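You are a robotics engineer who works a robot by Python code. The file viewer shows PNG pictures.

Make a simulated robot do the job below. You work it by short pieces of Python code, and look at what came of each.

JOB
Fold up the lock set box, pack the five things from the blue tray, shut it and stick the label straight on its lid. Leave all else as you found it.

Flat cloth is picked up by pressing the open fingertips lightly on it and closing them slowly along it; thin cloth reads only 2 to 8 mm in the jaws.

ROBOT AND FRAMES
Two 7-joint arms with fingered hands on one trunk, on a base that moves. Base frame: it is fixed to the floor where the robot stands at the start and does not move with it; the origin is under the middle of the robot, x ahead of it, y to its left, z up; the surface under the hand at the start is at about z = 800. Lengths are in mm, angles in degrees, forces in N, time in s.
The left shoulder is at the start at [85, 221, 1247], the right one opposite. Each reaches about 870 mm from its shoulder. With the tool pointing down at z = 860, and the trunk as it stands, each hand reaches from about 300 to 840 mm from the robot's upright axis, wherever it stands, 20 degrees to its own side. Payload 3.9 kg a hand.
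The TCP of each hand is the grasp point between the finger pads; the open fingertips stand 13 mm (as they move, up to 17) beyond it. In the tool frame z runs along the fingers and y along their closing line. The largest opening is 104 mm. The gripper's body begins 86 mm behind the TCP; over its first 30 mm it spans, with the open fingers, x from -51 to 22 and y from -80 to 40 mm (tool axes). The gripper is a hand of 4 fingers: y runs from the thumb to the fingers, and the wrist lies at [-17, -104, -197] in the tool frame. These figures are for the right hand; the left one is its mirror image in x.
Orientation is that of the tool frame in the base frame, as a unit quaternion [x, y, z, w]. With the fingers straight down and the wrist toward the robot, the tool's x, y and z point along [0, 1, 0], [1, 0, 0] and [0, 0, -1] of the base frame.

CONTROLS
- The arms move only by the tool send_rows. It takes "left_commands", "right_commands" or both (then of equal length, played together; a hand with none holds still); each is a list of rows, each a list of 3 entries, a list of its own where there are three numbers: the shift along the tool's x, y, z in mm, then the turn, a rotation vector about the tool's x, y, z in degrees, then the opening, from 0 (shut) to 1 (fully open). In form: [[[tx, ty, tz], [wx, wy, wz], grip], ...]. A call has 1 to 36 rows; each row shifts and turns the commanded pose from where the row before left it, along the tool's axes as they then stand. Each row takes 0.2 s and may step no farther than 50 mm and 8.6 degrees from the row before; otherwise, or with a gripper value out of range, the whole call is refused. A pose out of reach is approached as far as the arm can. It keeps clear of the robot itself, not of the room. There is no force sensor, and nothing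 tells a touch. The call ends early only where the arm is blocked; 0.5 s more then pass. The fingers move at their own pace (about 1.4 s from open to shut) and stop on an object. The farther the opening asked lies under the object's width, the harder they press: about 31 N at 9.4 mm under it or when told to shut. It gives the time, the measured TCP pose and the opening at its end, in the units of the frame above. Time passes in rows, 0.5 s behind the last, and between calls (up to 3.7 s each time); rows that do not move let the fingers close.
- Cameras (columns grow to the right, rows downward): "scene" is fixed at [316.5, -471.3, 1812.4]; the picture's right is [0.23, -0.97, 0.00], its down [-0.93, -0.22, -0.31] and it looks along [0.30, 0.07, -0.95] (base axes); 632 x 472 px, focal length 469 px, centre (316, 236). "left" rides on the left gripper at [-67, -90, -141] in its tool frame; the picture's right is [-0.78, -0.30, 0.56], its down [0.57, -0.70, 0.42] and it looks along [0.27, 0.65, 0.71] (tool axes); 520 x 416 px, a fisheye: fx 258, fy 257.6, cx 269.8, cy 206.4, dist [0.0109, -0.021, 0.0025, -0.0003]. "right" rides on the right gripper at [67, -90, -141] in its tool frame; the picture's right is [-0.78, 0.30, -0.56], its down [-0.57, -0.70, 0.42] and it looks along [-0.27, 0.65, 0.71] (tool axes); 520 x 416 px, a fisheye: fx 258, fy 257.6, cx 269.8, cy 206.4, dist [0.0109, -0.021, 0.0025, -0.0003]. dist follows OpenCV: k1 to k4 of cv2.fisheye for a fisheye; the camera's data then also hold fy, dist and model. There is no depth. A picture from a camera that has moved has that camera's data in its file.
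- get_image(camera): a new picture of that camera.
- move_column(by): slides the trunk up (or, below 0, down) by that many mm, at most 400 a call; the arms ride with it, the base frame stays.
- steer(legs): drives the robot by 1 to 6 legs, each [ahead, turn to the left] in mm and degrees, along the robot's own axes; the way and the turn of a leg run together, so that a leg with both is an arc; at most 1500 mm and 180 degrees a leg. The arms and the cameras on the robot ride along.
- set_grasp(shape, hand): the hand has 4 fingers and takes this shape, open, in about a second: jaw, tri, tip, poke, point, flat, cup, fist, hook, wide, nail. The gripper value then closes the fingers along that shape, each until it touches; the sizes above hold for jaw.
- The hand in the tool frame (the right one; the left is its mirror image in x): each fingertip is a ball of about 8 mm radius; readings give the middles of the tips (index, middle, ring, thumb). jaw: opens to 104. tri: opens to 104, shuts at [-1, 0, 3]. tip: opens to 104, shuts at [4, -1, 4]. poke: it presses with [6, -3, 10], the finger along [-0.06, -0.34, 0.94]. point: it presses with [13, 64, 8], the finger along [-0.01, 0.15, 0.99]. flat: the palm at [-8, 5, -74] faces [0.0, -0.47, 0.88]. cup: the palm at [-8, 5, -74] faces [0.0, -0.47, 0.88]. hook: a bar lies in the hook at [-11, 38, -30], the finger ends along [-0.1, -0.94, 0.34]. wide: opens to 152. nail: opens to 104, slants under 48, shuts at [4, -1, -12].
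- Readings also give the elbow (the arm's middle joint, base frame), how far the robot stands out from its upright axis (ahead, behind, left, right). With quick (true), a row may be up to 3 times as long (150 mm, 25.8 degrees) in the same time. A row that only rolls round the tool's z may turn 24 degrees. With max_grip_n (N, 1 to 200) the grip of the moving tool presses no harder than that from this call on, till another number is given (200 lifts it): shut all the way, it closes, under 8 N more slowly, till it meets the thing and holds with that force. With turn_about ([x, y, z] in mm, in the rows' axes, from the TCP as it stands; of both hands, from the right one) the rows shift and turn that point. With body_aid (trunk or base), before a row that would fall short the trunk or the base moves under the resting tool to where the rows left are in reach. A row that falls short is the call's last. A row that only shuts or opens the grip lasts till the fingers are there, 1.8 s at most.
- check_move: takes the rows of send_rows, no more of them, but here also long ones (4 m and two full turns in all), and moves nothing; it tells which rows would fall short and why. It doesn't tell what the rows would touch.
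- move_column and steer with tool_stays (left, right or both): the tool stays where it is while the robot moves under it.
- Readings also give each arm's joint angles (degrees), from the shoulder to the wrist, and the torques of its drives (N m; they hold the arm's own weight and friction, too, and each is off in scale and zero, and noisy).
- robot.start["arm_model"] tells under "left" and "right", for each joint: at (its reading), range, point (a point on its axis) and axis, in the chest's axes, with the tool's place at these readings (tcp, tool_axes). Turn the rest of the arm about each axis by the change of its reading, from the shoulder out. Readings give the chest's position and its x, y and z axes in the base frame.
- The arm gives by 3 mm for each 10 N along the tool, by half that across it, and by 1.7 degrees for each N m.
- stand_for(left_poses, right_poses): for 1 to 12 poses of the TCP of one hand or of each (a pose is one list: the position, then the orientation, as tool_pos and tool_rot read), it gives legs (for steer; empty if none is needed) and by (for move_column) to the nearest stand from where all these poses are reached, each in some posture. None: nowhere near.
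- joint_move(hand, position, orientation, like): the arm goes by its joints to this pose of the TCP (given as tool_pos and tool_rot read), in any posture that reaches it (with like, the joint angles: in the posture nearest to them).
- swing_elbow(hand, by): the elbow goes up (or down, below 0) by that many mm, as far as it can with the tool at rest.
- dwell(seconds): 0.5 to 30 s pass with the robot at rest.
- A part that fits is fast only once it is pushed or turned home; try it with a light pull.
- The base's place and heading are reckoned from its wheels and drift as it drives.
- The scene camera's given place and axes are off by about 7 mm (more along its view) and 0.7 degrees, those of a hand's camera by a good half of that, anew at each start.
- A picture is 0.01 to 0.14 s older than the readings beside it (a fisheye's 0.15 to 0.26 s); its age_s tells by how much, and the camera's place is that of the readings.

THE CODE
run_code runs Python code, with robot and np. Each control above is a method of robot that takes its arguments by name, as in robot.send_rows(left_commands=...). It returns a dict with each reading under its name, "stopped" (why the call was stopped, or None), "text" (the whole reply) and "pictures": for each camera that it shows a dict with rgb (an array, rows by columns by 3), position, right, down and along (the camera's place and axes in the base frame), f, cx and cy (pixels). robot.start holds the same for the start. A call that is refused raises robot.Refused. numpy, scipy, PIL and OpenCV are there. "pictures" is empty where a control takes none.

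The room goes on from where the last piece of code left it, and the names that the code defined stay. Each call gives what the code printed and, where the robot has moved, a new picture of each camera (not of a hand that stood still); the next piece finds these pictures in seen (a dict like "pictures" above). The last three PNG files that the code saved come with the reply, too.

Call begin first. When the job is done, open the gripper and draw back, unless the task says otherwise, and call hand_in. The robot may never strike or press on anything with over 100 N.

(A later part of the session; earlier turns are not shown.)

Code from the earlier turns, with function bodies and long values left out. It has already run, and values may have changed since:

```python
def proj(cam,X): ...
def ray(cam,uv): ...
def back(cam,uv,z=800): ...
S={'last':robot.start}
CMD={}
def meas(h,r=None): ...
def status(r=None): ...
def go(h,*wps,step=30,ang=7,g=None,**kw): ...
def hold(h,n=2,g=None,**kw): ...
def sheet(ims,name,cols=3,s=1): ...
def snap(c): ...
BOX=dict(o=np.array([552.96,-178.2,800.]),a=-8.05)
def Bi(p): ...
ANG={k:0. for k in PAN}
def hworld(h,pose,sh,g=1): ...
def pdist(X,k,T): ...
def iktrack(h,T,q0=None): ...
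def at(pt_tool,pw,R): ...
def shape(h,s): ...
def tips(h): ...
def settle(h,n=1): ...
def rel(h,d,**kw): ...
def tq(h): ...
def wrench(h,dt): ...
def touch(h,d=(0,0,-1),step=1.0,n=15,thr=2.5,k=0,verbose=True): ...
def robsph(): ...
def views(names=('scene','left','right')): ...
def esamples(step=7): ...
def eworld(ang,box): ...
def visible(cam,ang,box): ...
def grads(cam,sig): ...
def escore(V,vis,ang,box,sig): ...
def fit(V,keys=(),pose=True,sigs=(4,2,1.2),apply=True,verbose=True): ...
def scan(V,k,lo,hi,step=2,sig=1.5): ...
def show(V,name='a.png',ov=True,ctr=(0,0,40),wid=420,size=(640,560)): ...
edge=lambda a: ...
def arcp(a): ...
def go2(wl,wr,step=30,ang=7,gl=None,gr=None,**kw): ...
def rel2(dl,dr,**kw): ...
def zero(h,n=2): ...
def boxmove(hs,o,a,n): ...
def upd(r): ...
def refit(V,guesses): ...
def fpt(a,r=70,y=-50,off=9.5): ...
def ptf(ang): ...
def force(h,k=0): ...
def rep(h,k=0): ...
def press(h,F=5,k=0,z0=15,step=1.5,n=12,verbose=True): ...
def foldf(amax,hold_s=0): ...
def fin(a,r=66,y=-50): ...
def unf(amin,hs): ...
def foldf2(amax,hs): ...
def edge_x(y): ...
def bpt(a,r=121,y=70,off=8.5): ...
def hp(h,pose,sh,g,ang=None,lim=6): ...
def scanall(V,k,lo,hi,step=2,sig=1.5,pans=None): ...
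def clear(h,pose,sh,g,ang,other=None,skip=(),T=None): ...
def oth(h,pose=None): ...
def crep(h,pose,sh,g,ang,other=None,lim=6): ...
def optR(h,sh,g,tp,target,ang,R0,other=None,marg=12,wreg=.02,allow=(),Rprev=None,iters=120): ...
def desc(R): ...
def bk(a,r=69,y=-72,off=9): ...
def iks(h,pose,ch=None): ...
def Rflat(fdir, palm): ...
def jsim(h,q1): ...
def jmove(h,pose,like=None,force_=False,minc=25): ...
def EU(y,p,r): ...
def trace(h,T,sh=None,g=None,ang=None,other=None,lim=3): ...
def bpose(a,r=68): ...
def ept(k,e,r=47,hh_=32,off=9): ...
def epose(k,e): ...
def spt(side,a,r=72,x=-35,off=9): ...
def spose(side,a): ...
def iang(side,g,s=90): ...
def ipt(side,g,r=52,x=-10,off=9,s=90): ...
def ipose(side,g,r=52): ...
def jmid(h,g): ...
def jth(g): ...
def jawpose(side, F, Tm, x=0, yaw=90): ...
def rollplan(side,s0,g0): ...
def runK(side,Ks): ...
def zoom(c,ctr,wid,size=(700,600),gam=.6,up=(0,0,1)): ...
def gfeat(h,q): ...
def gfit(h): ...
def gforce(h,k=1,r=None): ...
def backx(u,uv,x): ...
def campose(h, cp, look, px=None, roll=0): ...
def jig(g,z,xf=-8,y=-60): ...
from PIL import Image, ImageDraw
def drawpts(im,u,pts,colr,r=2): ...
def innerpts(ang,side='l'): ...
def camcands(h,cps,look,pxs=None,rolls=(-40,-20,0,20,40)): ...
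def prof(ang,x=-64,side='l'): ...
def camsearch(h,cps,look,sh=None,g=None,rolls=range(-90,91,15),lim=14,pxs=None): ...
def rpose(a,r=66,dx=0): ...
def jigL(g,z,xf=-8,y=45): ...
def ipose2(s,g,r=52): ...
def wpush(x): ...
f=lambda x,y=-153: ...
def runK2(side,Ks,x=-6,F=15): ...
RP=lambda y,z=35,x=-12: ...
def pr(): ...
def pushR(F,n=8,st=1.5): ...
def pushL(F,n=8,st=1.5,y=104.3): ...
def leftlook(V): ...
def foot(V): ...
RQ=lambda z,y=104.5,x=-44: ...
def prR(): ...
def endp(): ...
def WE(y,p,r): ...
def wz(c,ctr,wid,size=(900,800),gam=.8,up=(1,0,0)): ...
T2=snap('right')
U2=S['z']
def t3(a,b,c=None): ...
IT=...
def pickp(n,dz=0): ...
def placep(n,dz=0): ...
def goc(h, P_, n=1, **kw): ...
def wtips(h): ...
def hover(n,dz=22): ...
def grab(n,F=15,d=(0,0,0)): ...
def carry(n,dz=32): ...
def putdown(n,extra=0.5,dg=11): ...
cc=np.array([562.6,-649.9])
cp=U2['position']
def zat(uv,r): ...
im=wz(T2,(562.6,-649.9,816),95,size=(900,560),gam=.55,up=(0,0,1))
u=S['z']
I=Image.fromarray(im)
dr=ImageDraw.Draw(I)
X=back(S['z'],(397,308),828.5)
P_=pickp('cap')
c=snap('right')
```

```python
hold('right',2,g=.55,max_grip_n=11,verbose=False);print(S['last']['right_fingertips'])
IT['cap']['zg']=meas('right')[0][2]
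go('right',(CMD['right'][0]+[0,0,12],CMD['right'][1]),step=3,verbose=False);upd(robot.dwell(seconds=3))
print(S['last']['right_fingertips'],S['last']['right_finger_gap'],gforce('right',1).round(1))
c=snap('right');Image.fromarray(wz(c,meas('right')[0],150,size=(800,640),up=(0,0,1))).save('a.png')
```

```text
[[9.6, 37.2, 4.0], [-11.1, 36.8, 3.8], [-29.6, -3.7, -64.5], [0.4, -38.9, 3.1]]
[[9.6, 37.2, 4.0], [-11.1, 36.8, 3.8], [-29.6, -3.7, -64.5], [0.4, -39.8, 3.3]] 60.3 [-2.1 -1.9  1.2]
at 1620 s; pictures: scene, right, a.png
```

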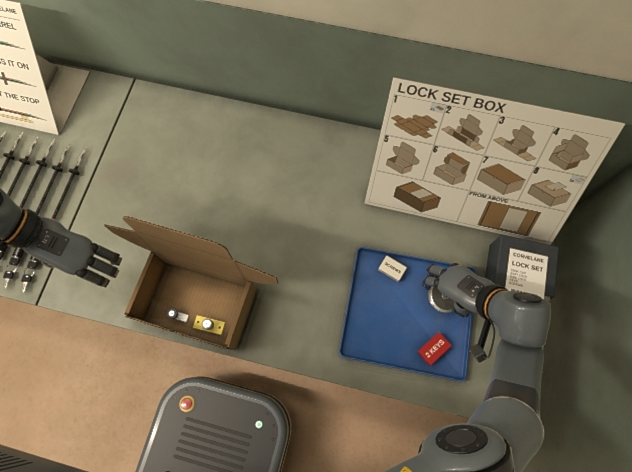

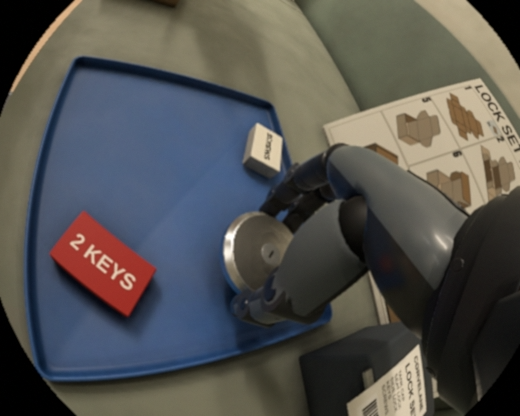

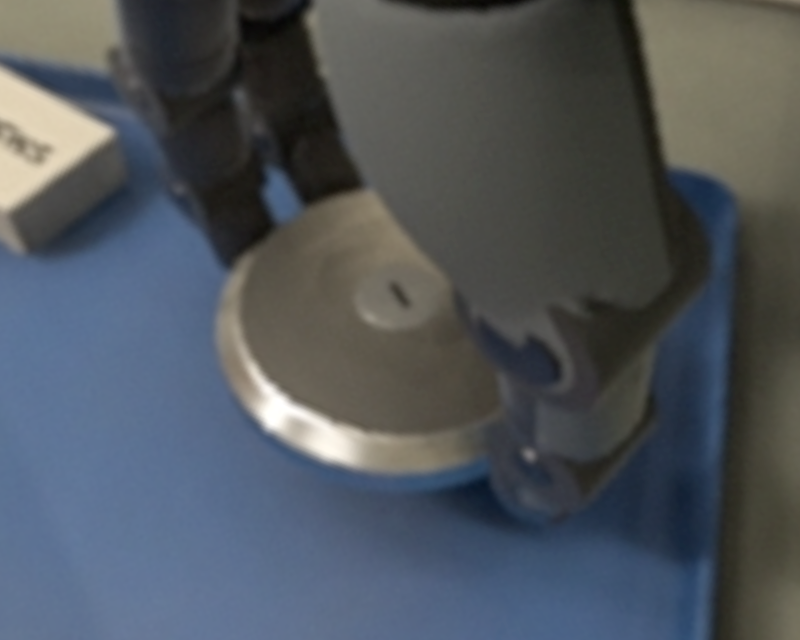

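```python
hold('right',1,g=.5,max_grip_n=11,verbose=False);print(S['last']['right_fingertips'])
go('right',(CMD['right'][0]+[0,0,25],CMD['right'][1]),step=10,verbose=False)
go('right',(np.array([450,-430,865.]),CMD['right'][1]),step=18,verbose=False);print(S['last']['right_fingertips'])
carry('cap')
```

```text
[[9.6, 37.2, 4.0], [-11.1, 36.8, 3.8], [-29.6, -3.7, -64.5], [0.4, -39.8, 3.3]]
[[9.6, 37.2, 4.0], [-11.1, 36.8, 3.8], [-29.6, -3.7, -64.5], [0.4, -39.8, 3.3]]
fit [ 433.1 -170.9  800. ] -3.66 {'b': 87.9, 'f': 88.4} score 0.69
{} (np.float64(0.0), 14, [54, 54, -104, 116, 11, -28, 50])
err [-0.2 -0.4  0.7]
[[9.6, 37.2, 4.0], [-11.1, 36.8, 3.8], [-29.6, -3.7, -64.5], [-0.8, -39.6, 2.5]] 62.5
at 1630 s; pictures: scene, right, a.png
```

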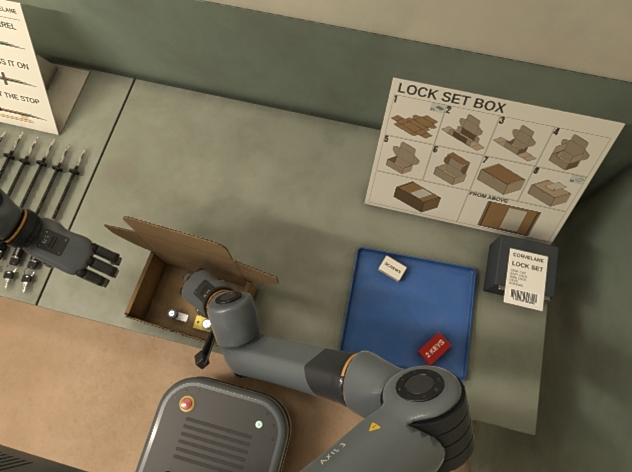

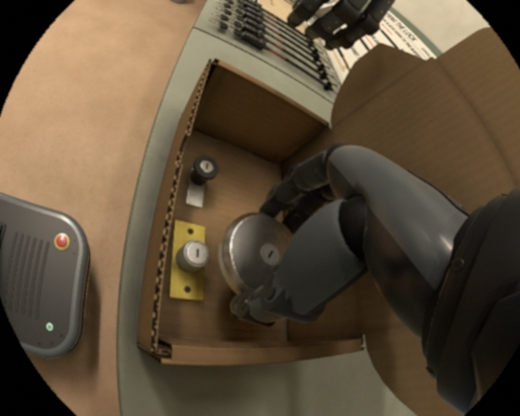

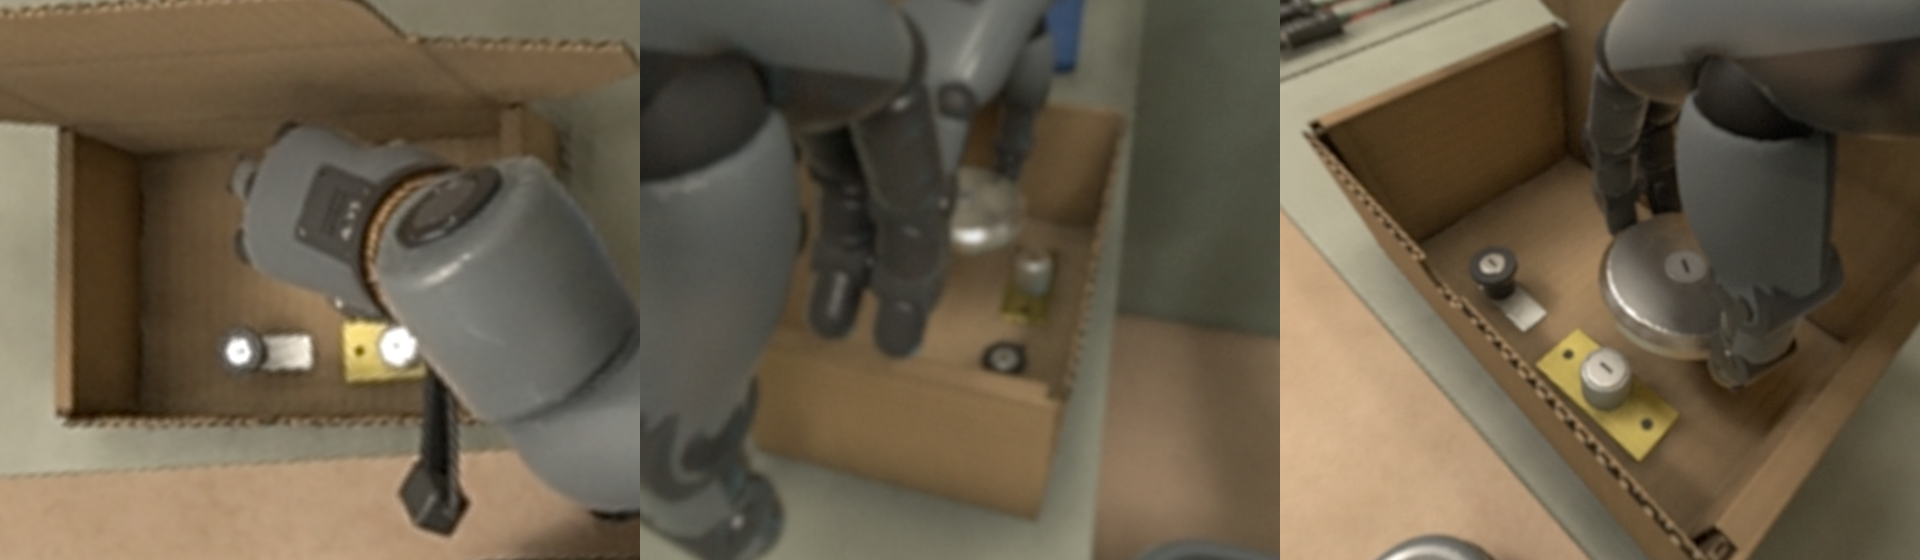

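```python
c=S['V'][2];zoom(c,(0,0,30),300,(640,560));u=S['z']
print('cyl',Bi(back(u,(1605-1280,367),826.3)).round(1),'cam',Bi(back(u,(1492-1280,263),825)).round(1),'cap',Bi(back(u,(1685-1280,267),828+32)).round(1))
IT['cap']['dst']=(15,-35)
putdown('cap',extra=0.5,dg=9)
Image.open('a.png').save('b.png')
hover('red',26)
```

```text
cyl [-27.9 -32.5  26.3] cam [-29.1  47.3  25. ] cap [ 13.2 -34.8  60. ]
5.8 0.0 | 3.1 1.8 | 0.9 0.9 | -0.2 0.7 | [[10.9, 46.0, 3.4], [-10.9, 45.6, 4.6], [-30.0, -6.7, -54.1], [0.8, -48.1, 2.3]]
{} (np.float64(0.0), 15, [38, 89, -101, 82, 13, 32, 38])
err [ 0.3 -1.7 -0.4]
[49.5, 86.1, -117.4, 82.1, 26.8, 32.3, 28.3]
at 1646 s; pictures: scene, right, b.png, a.png
```

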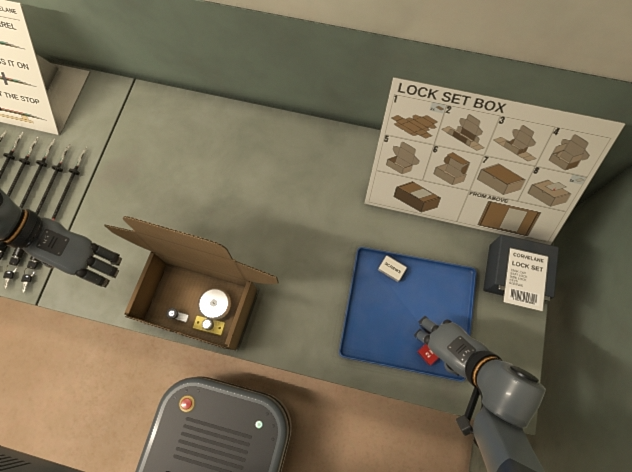

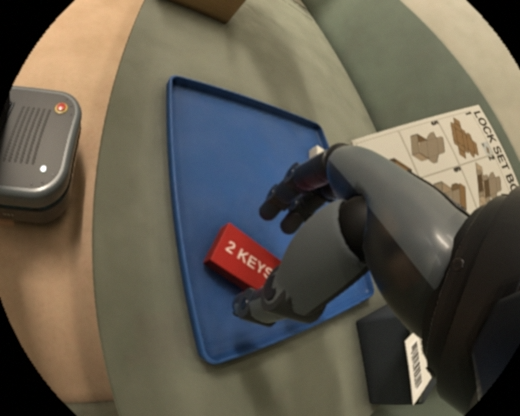

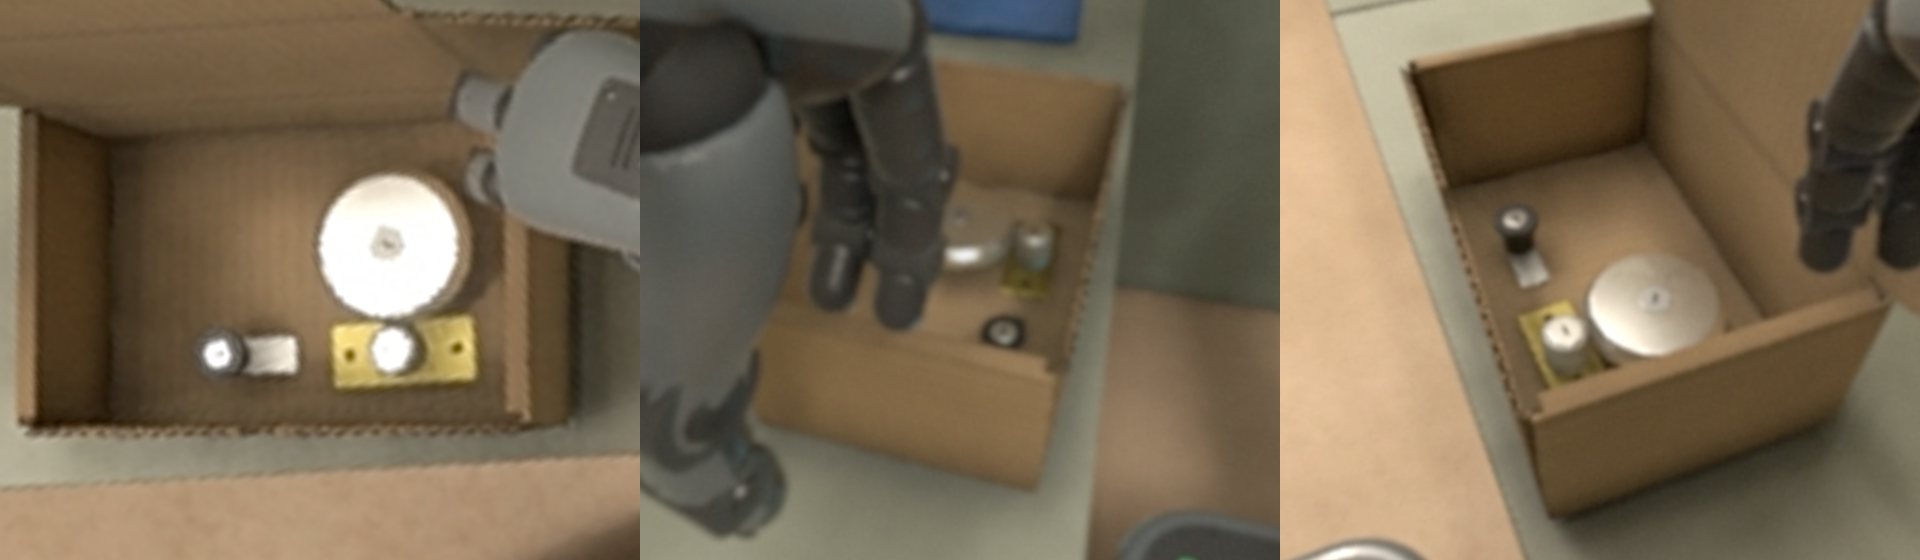

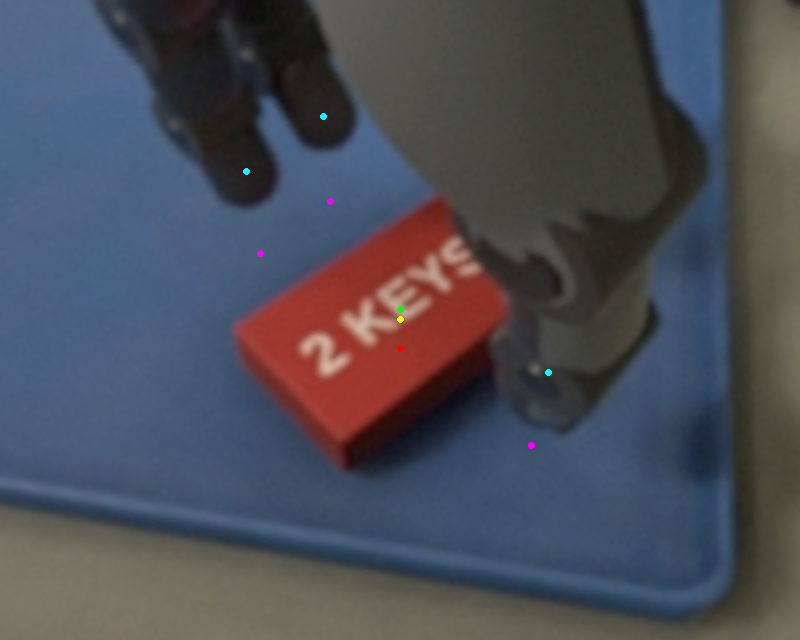

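```python
def cyld(P_,g,ctr,r,ztop):
    X,rr,n=hworld('right',P_,'tri',g);Xb=Bi(X);dr=np.maximum(np.hypot(Xb[:,0]-ctr[0],Xb[:,1]-ctr[1])-r,0);dz=np.maximum(Xb[:,2]-ztop,0);d=np.hypot(dr,dz)-rr;return n[d.argmin()],round(d.min(),1)
for yaw,roll,dst in((76,-4,(17,40)),(72,-4,(18,42)),(70,-3,(17,42)),(78,-5,(18,41))):
    IT['red'].update(roll=roll,pyaw=yaw,dst=dst,z=812.3);P_=placep('red')
    print(yaw,roll,dst,[c for c in crep('right',P_,'tri',.42,ANG,None,lim=6) if 'table' not in c and 'base' not in c],cyld(P_,.42,(15,-35),35,28),cyld(P_,.42,(-33,44),11.5,25))
```

```text
76 -4 (17, 40) ['palm-lid:4'] (np.str_('thumb'), np.float64(-0.6)) (np.str_('thumb'), np.float64(30.0))
72 -4 (18, 42) ['palm-b:5', 'ring-b:6', 'palm-lid:2', 'middle-il:6'] (np.str_('thumb'), np.float64(2.6)) (np.str_('thumb'), np.float64(26.9))
70 -3 (17, 42) ['palm-b:3', 'ring-b:5', 'palm-lid:1'] (np.str_('thumb'), np.float64(3.7)) (np.str_('thumb'), np.float64(25.3))
78 -5 (18, 41) ['palm-lid:5', 'middle-il:5'] (np.str_('thumb'), np.float64(-0.6)) (np.str_('thumb'), np.float64(30.8))
at 1646 s; pictures: none, as the robot has not moved
```

```python
import inspect
print(IT)
print(ANG,BOX)
V=views()
sheet([v['rgb'] for v in V],'a.png',3) if False else None
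status()
```

```text
{'plate': {'p': (537.3, -559), 'z': 817, 'yaw': 73, 'w': 20.5, 'g': 0.42, 'dst': (-34, -36), 'dz': 0, 'roll': 0, 'pyaw': 90, 'top': 826.8, 'zg': np.float64(820.7)}, 'cam': {'p': (453.3, -589.7), 'z': 815, 'yaw': -38, 'w': 22, 'g': 0.42, 'dst': (-34, 42), 'dz': 0, 'roll': 0, 'pyaw': 90, 'top': 825.5, 'zg': np.float64(818.4)}, 'cap': {'p': (np.float64(568.4984140952463), np.float64(-673.6502421341415)), 'z': 821, 'yaw': 55, 'w': 69, 'g': 0.86, 'dst': (15, -35), 'dz': 0, 'roll': -3, 'pyaw': 68, 'top': 828.6, 'zg': np.float64(824.1)}, 'red': {'p': (457.9, -673.7), 'z': 812.3, 'yaw': 53, 'w': 36.3, 'g': 0.58, 'dst': (18, 41), 'dz': 0, 'roll': -5, 'pyaw': 78, 'top': 817.2}, 'screws': {'p': (606.8, -559.3), 'z': 813.5, 'yaw': 73, 'w': 50.5, 'g': 0.7, 'dst': (14, 33), 'dz': 14.2, 'roll': -5, 'pyaw': 80, 'top': 819}}
{'base': 0.0, 'f': np.float64(88.4), 'b': np.float64(87.85000000000001), 'lid': 0, 'tuck': 0, 'efl': 92, 'ebl': 92, 'wl': 0.0, 'sl': 89.5, 'pl': 88, 'il': 92, 'efr': 90, 'ebr': 90, 'wr': 0, 'sr': np.float64(90.7), 'pr': 84, 'ir': 96, 'pitch': 0, 'roll': 0, 'dz': 0.0} {'o': array([ 433.1, -170.9,  800. ]), 'a': np.float64(-3.6599999999999997)}
left p [433.2   4.  948.5] err [-1.12 -0.78 -2.5 ] aerr [-0.13 -0.22 -0.12] gap 47.3 q [96, 76, -147, 115, -7, 24, 52]
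right p [ 456.6 -674.   842.3] err [-0.74 -2.83 -4.14] aerr [ 0.42 -0.06  0.  ] gap 61.8 q [50, 86, -117, 82, 27, 32, 28]
t 1646.0 stopped None
at 1646 s; pictures: none, as the robot has not moved
```

```python
IT['red'].update(roll=-4,pyaw=72,dst=(17,42.5),z=812.3)
print(S['off'])
print(crep('right',placep('red'),'tri',(36.3+8)/105.5))
hover('red',22)
V=views();show(V,'b.png',ctr=(0,0,10),wid=300,ov=False)
```

```text
[1.32 1.12 3.67]
Traceback (most recent call last):
  File "code209", line 3, in <module>
    print(crep('right',placep('red'),'tri',(36.3+8)/105.5))
          ~~~~^^^^^^^^^^^^^^^^^^^^^^^^^^^^^^^^^^^^^^^^^^^^
TypeError: crep() missing 1 required positional argument: 'ang'
at 1646 s; pictures: none, as the robot has not moved
```

```python
print(crep('right',placep('red'),'tri',(36.3+8)/105.5,ANG))
hover('red',22)
V=views();show(V,'b.png',ctr=(0,0,10),wid=300,ov=False)
```

```text
['index-base:-1', 'middle-base:0', 'thumb-base:1', 'palm-b:5', 'palm-lid:3', 'middle-il:5', 'index-table:3', 'middle-table:4', 'thumb-table:4']
{} (np.float64(0.0), 30, [44, 88, -108, 80, 15, 34, 39])
err [-1.   0.4 -1.2]
[48.9, 83.8, -117.9, 78.9, 25.7, 34.0, 31.1]
at 1650 s; pictures: scene, right, a.png, b.png
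```

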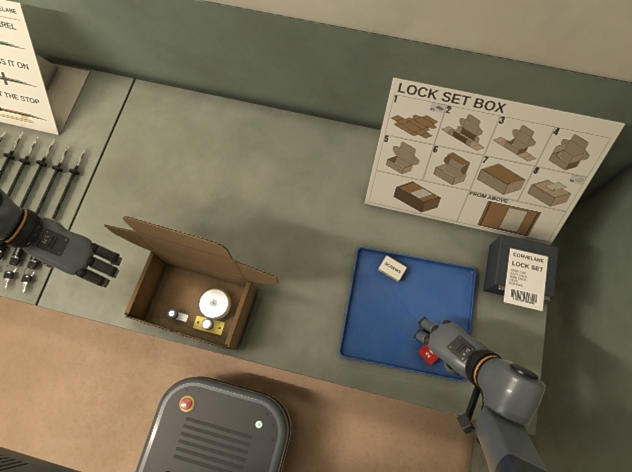

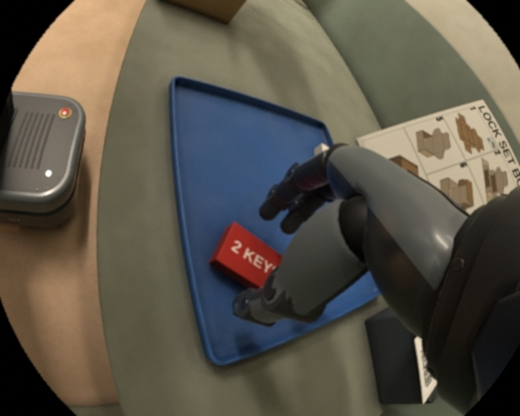

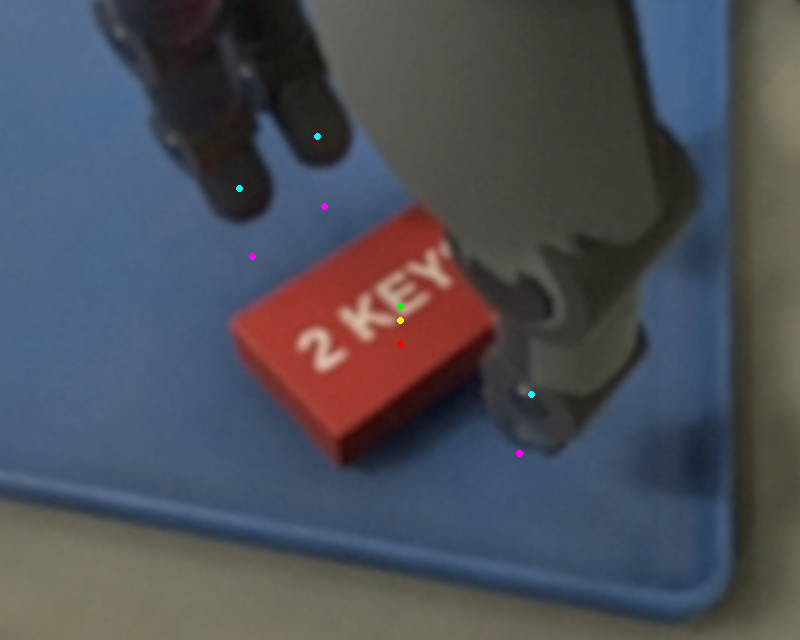

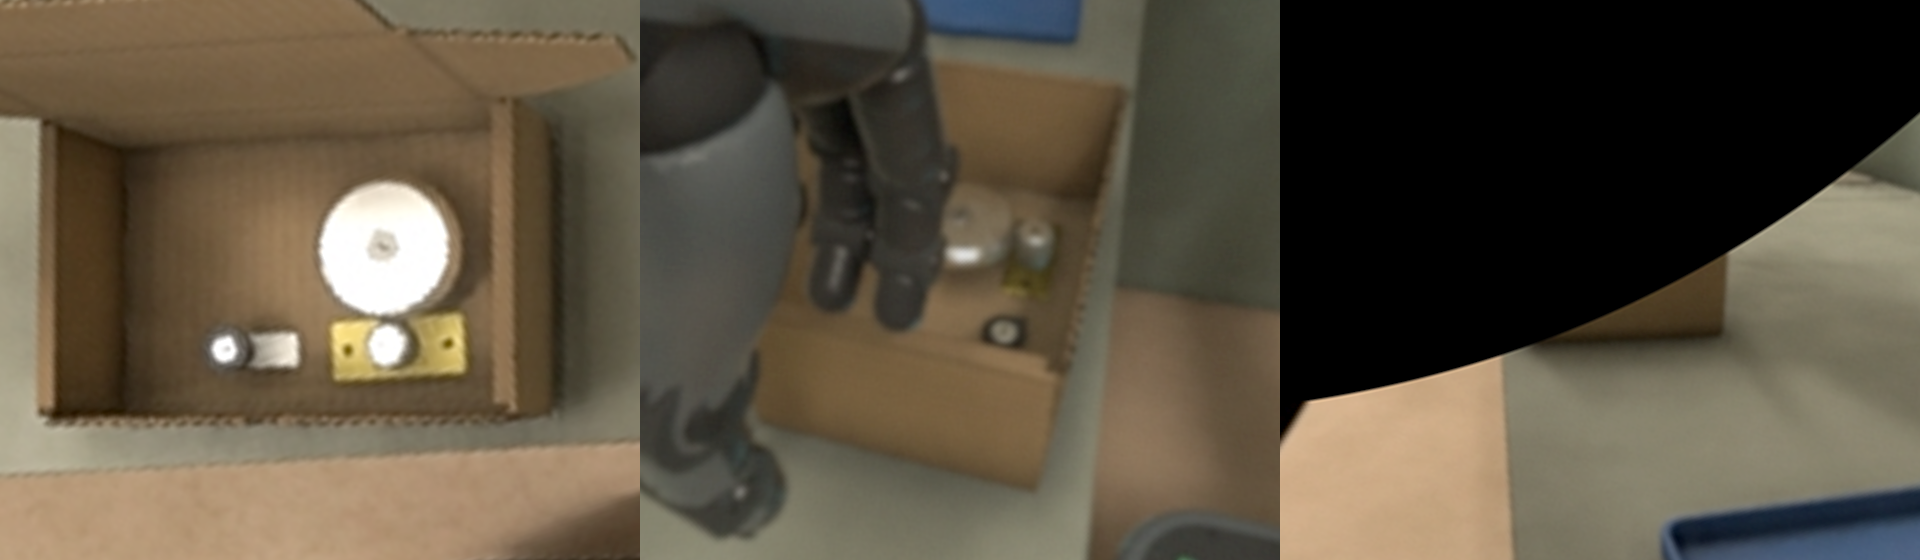

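```python
IT['red']['z']=812.8
grab('red',F=12)
```

```text
err [-0.4 -0.   0. ] [[470.3, -636.8, 811.5], [487.0, -649.2, 813.3], [432.9, -703.4, 813.1]]
[[8.6, 21.9, 4.8], [-11.1, 21.1, 4.1], [-30.0, -6.7, -54.1], [0.6, -28.5, 3.4]] 30.3
[[9.9, 20.2, 4.4], [-11.0, 20.4, 4.4], [-29.6, -6.5, -62.9], [-0.6, -27.1, 3.1]] 28.3
at 1654 s; pictures: scene, right, a.png
```

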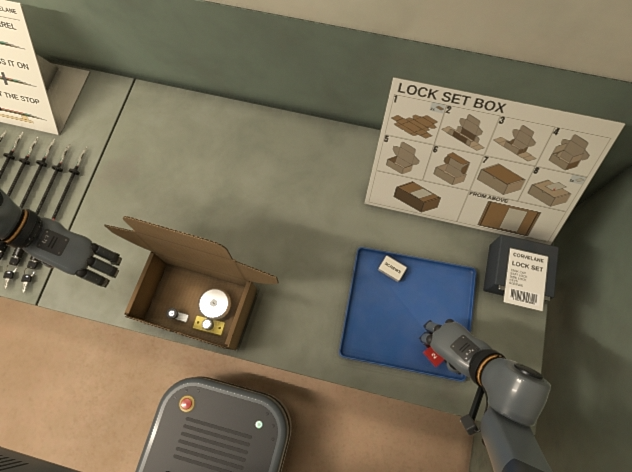

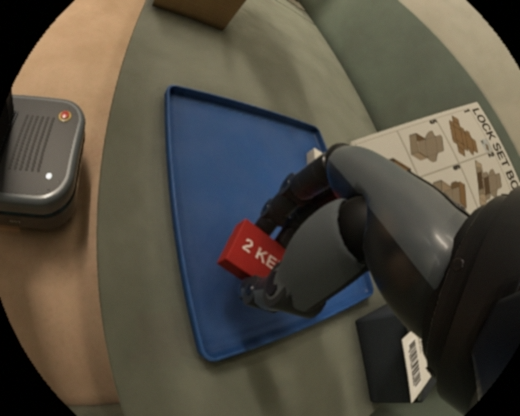

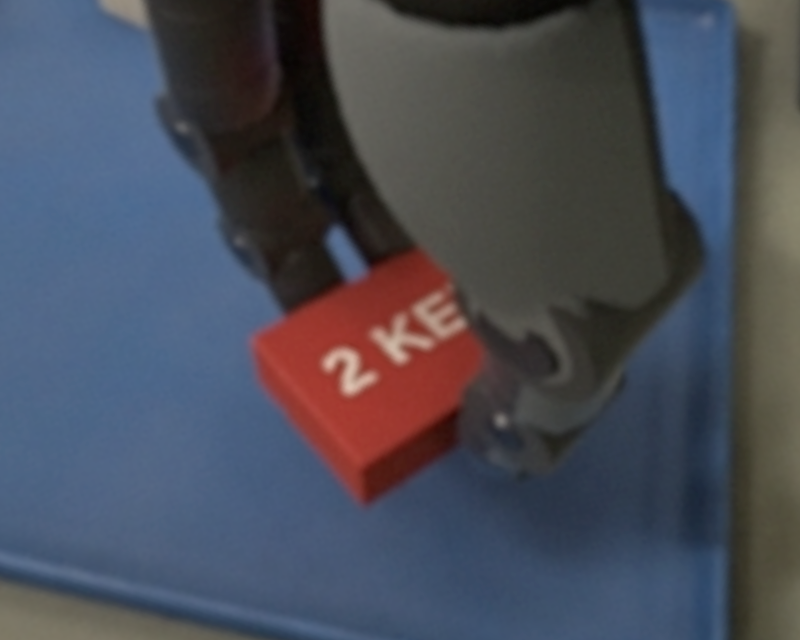

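```python
carry('red')
```

```text
fit [ 432.95 -171.1   800.  ] -3.64 {'b': 87.8, 'f': 87.8} score 0.73
{'ring-wr': (1, 13), 'palm-lid': (2, 16), 'palm-tuck': (2, 16)} (np.float64(0.0), 10, [79, 32, -127, 101, -11, -20, 98])
err [ 0.4  0.5 -0.7]
[[9.9, 20.2, 4.4], [-11.0, 20.4, 4.4], [-30.0, -3.7, -63.5], [-1.3, -28.5, 3.2]] 27.4
at 1662 s; pictures: scene, right, a.png
```

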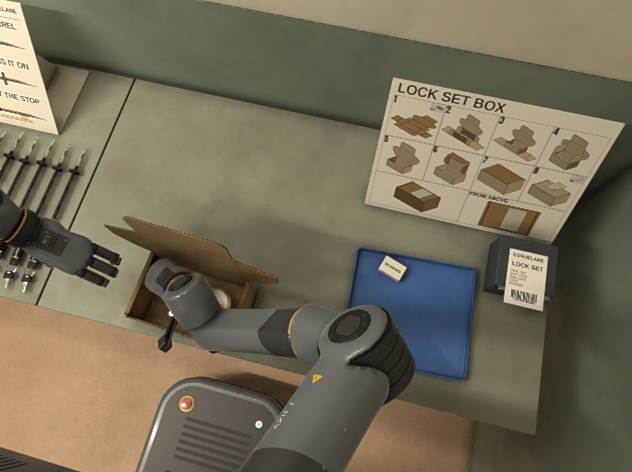

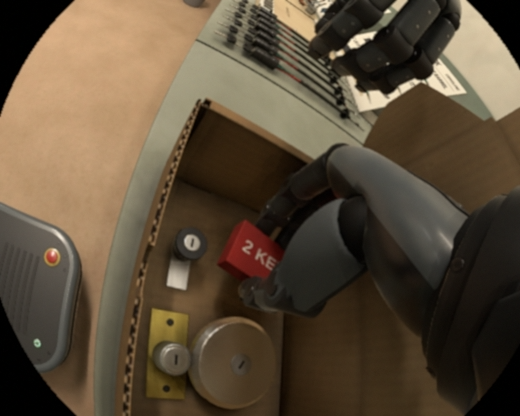

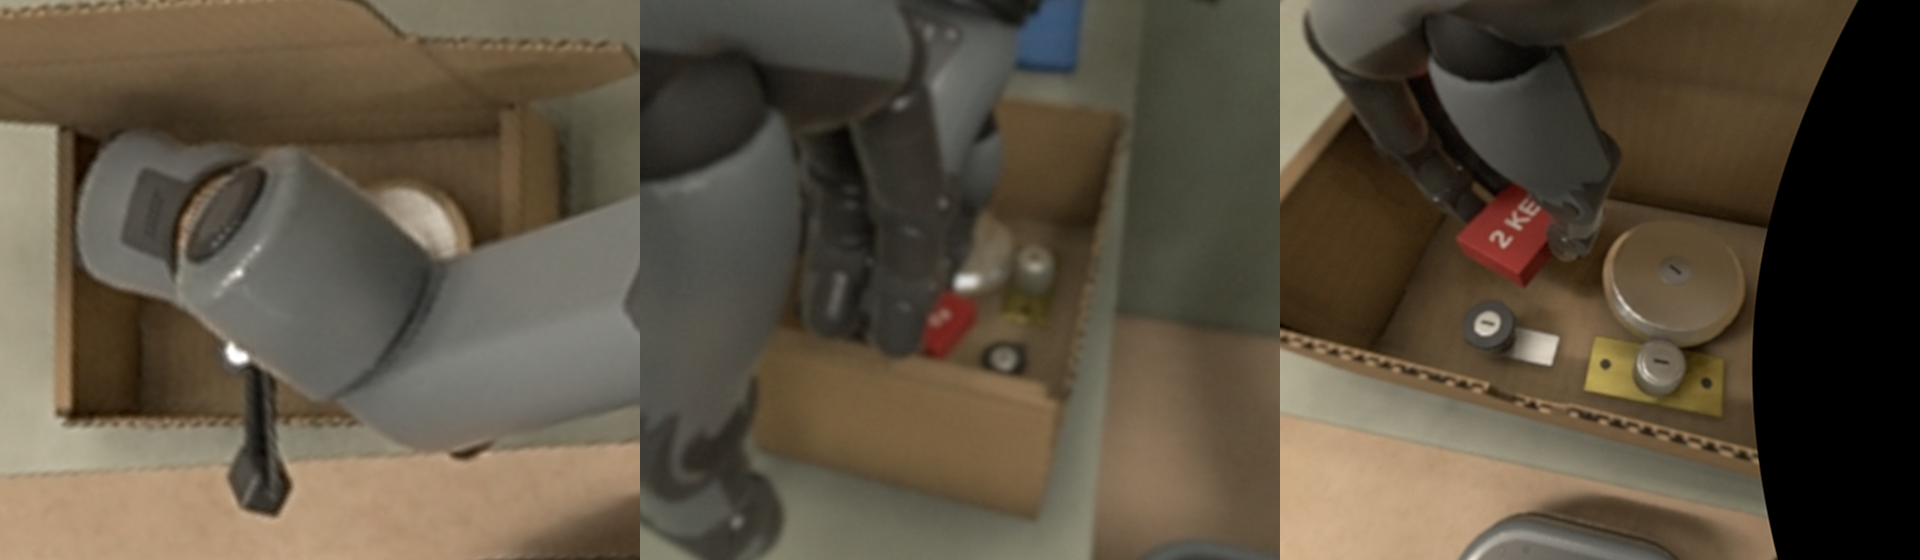

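```python
putdown('red',dg=8)
```

```text
4.8 0.0 | 3.3 3.0 | 0.0 1.2 | 0.4 0.2 | -1.1 -0.2 | [[9.5, 29.0, 4.6], [-11.2, 29.5, 4.2], [-30.2, -6.8, -54.0], [-0.8, -31.3, 4.2]]
at 1672 s; pictures: scene, right, a.png
```

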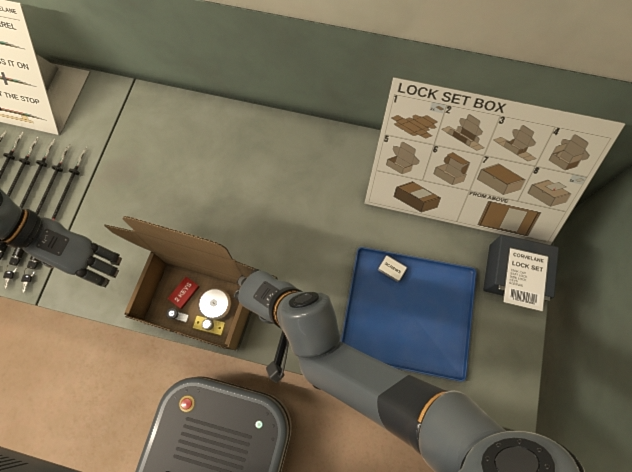

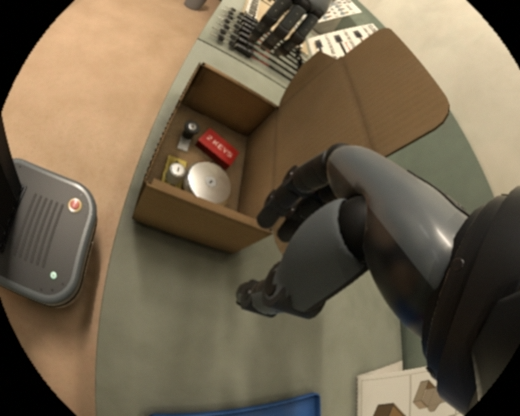

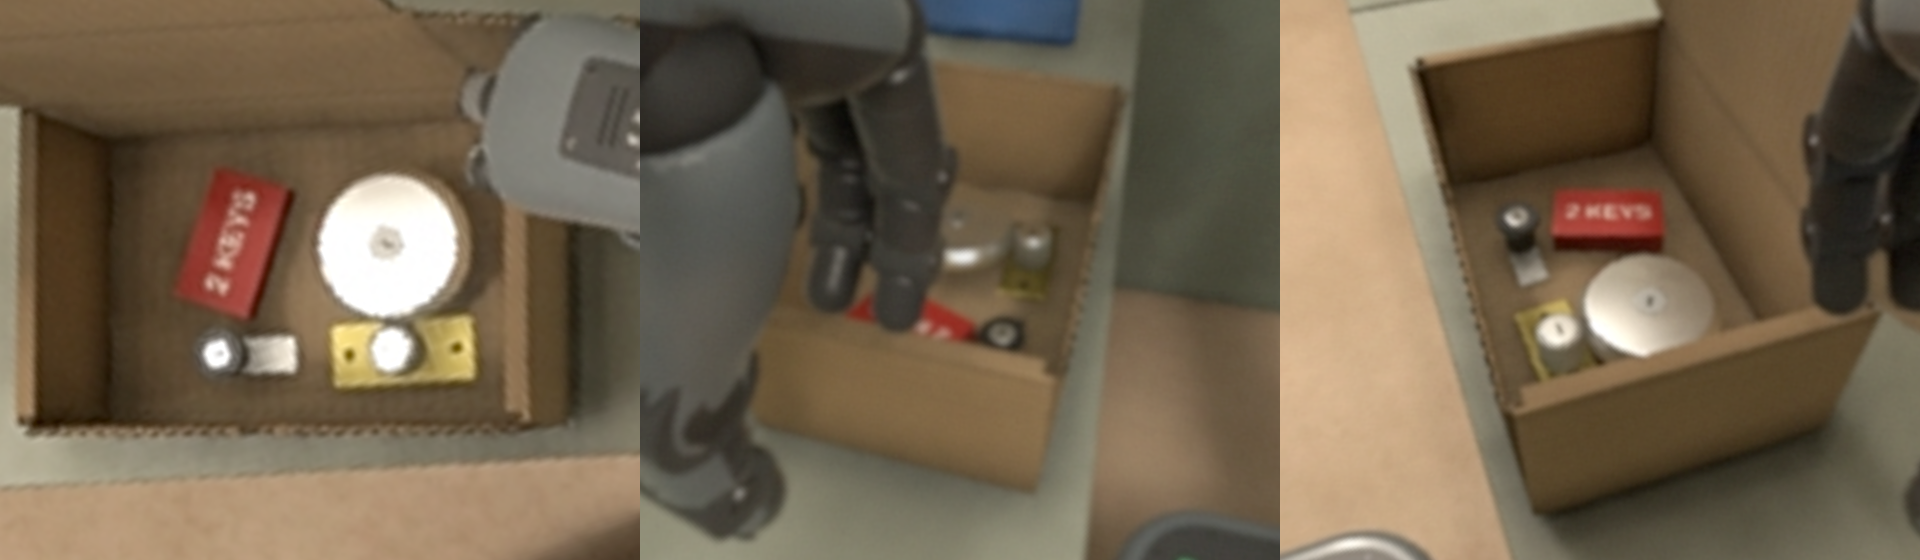

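```python
V=S['V']
for c,uv in ((V[0],(236,244)),(V[2],(1608-1280,210))):
    im=zoom(c,(0,0,10),280,size=(640,560));u=S['z']
    print(Bi(back(u,uv,816.7)).round(1))
hover('screws',24)
```

```text
[-30.9  24.4  16.7]
[14.9 33.7 16.7]
{'middle-wr': (-5, 1), 'ring-wr': (-9, 0), 'index-wr': (-3, 2)} (np.float64(0.0), 17, [54, 61, -105, 51, -7, 47, 55])
err [-3.4 -1.3 -1.6]
[60.3, 57.6, -122.8, 52.4, 12.9, 45.6, 45.1]
at 1678 s; pictures: scene, right, a.png
```

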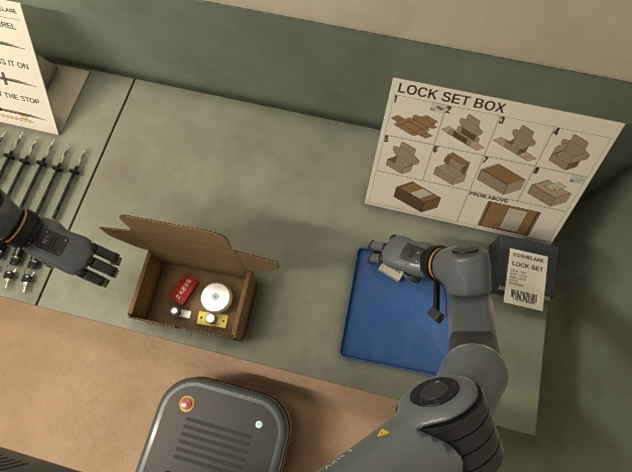

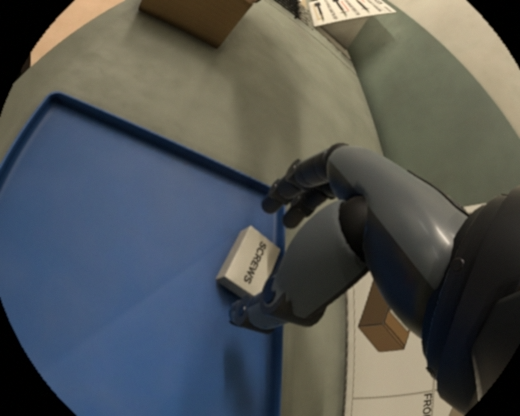

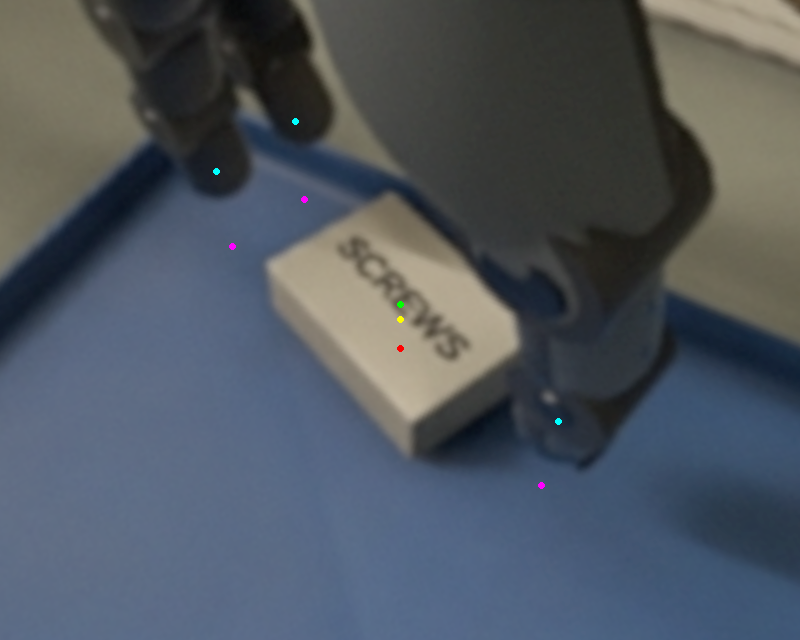

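```python
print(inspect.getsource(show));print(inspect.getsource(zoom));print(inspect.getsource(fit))
grab('screws',F=12)
V=views();fit(V,keys=(),sigs=(6,4,2,1.2));fit(V,keys=('b','f','wr'),sigs=(2,1.2));show(V,'b.png',ctr=(0,0,80),wid=420)
```

```text
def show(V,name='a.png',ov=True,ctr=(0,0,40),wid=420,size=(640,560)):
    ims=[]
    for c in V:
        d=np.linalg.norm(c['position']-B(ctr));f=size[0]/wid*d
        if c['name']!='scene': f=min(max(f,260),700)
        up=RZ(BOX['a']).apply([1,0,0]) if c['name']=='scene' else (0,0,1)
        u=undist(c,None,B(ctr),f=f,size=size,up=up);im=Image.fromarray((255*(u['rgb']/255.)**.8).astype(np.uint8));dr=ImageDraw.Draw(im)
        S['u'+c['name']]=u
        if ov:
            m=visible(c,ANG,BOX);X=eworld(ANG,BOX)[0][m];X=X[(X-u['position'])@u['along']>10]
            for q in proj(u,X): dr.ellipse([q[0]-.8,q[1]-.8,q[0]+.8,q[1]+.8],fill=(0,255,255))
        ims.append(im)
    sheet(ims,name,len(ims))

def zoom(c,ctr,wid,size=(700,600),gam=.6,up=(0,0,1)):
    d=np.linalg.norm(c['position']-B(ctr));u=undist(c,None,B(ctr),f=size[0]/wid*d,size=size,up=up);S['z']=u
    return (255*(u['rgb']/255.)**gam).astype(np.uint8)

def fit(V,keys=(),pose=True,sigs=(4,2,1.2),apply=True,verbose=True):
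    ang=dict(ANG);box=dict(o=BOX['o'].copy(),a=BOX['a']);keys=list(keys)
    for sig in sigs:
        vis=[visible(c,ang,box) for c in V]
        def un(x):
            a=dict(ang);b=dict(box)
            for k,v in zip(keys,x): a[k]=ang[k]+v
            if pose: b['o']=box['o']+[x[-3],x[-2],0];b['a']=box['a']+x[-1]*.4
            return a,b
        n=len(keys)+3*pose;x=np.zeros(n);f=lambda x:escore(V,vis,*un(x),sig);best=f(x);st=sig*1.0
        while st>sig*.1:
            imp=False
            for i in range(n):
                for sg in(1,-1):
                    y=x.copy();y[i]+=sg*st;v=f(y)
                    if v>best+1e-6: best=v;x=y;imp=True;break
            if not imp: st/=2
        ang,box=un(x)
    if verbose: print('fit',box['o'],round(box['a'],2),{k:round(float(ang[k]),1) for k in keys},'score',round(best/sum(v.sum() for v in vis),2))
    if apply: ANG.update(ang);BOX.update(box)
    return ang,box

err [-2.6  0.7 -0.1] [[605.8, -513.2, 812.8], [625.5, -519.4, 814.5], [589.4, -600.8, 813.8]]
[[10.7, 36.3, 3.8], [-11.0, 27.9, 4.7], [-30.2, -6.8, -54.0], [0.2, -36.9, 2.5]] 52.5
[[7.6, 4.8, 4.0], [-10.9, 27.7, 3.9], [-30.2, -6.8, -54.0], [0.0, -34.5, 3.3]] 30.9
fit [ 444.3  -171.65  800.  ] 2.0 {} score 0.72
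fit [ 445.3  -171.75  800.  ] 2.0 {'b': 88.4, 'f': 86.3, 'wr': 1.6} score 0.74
at 1684 s; pictures: scene, right, a.png, b.png
```

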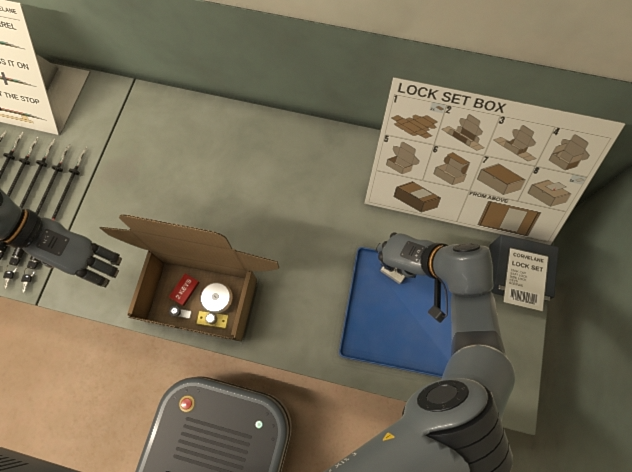

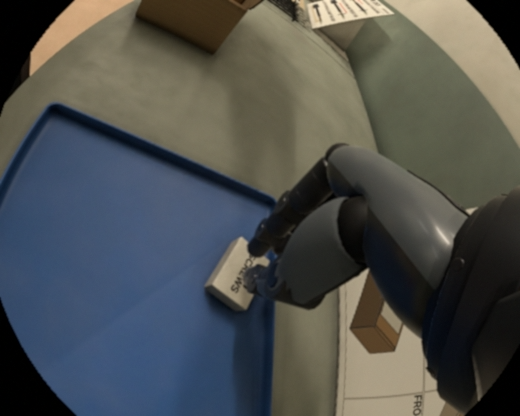

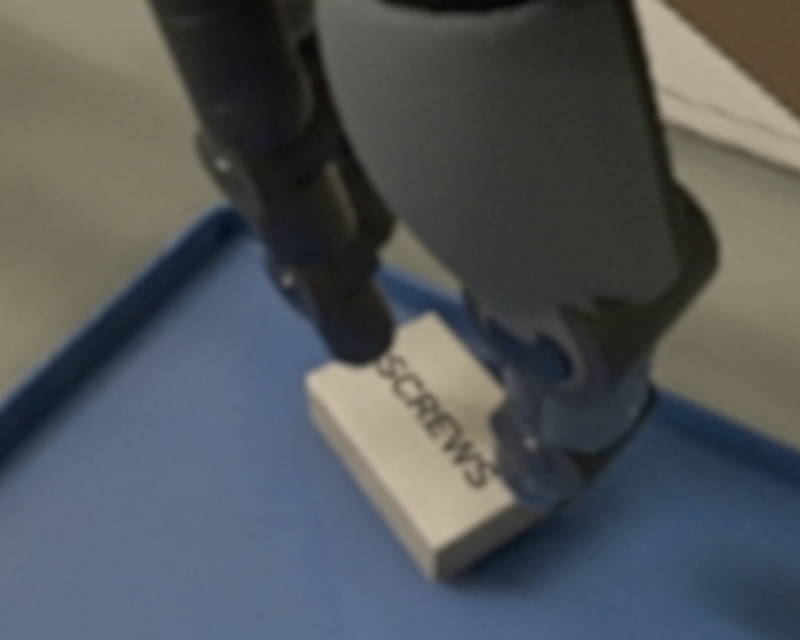

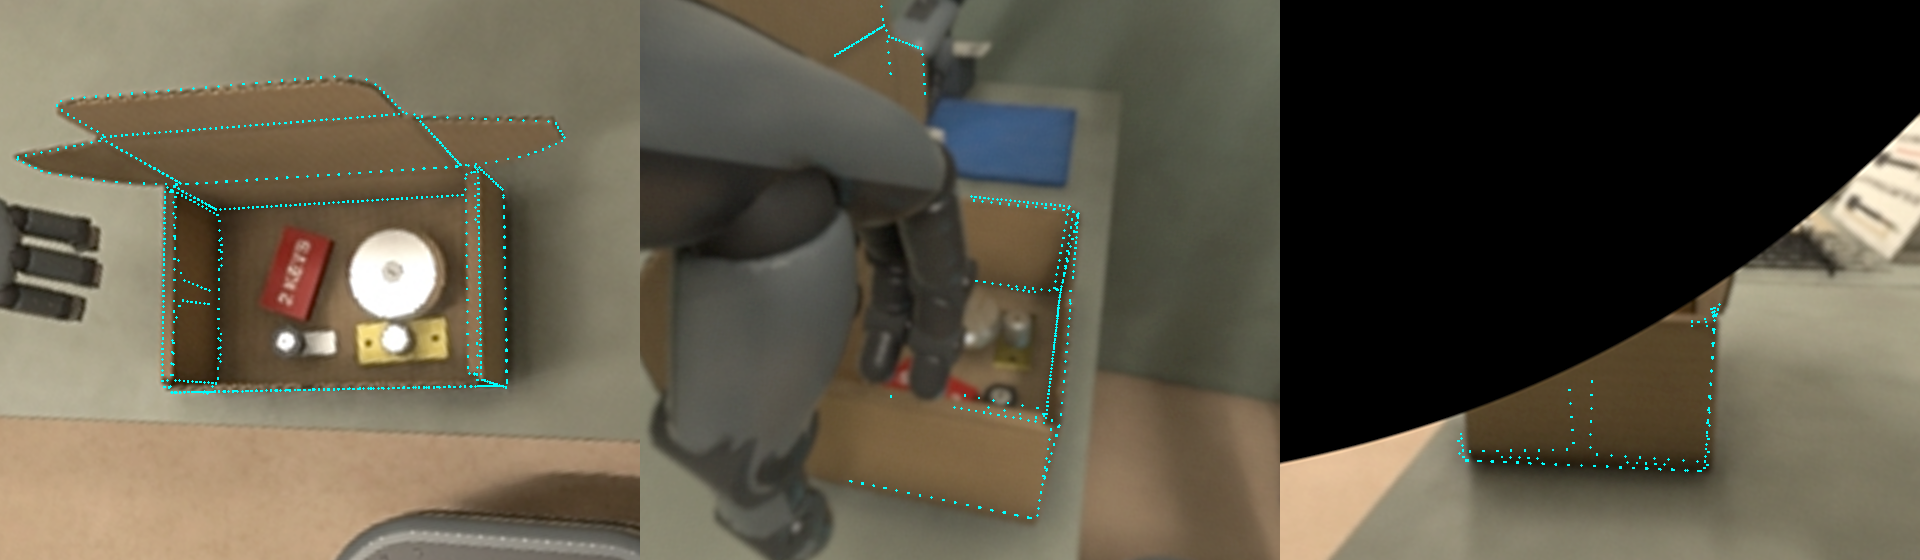

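```python
hold('right',1,g=.72,verbose=False);hold('right',2,verbose=False);upd(robot.dwell(seconds=.5))
c=snap('right');V0=snap('scene')
im=wz(c,np.array([603,-562,815.]),130,size=(900,720),up=(0,0,1));S['zs']=S['z']
Image.fromarray(im).save('a.png')
print(S['last']['right_fingertips'])
```

```text
[[11.4, 45.1, 4.7], [-11.1, 45.3, 3.9], [-30.2, -6.8, -54.0], [-0.4, -45.9, 2.5]]
at 1686 s; pictures: scene, right, a.png
```

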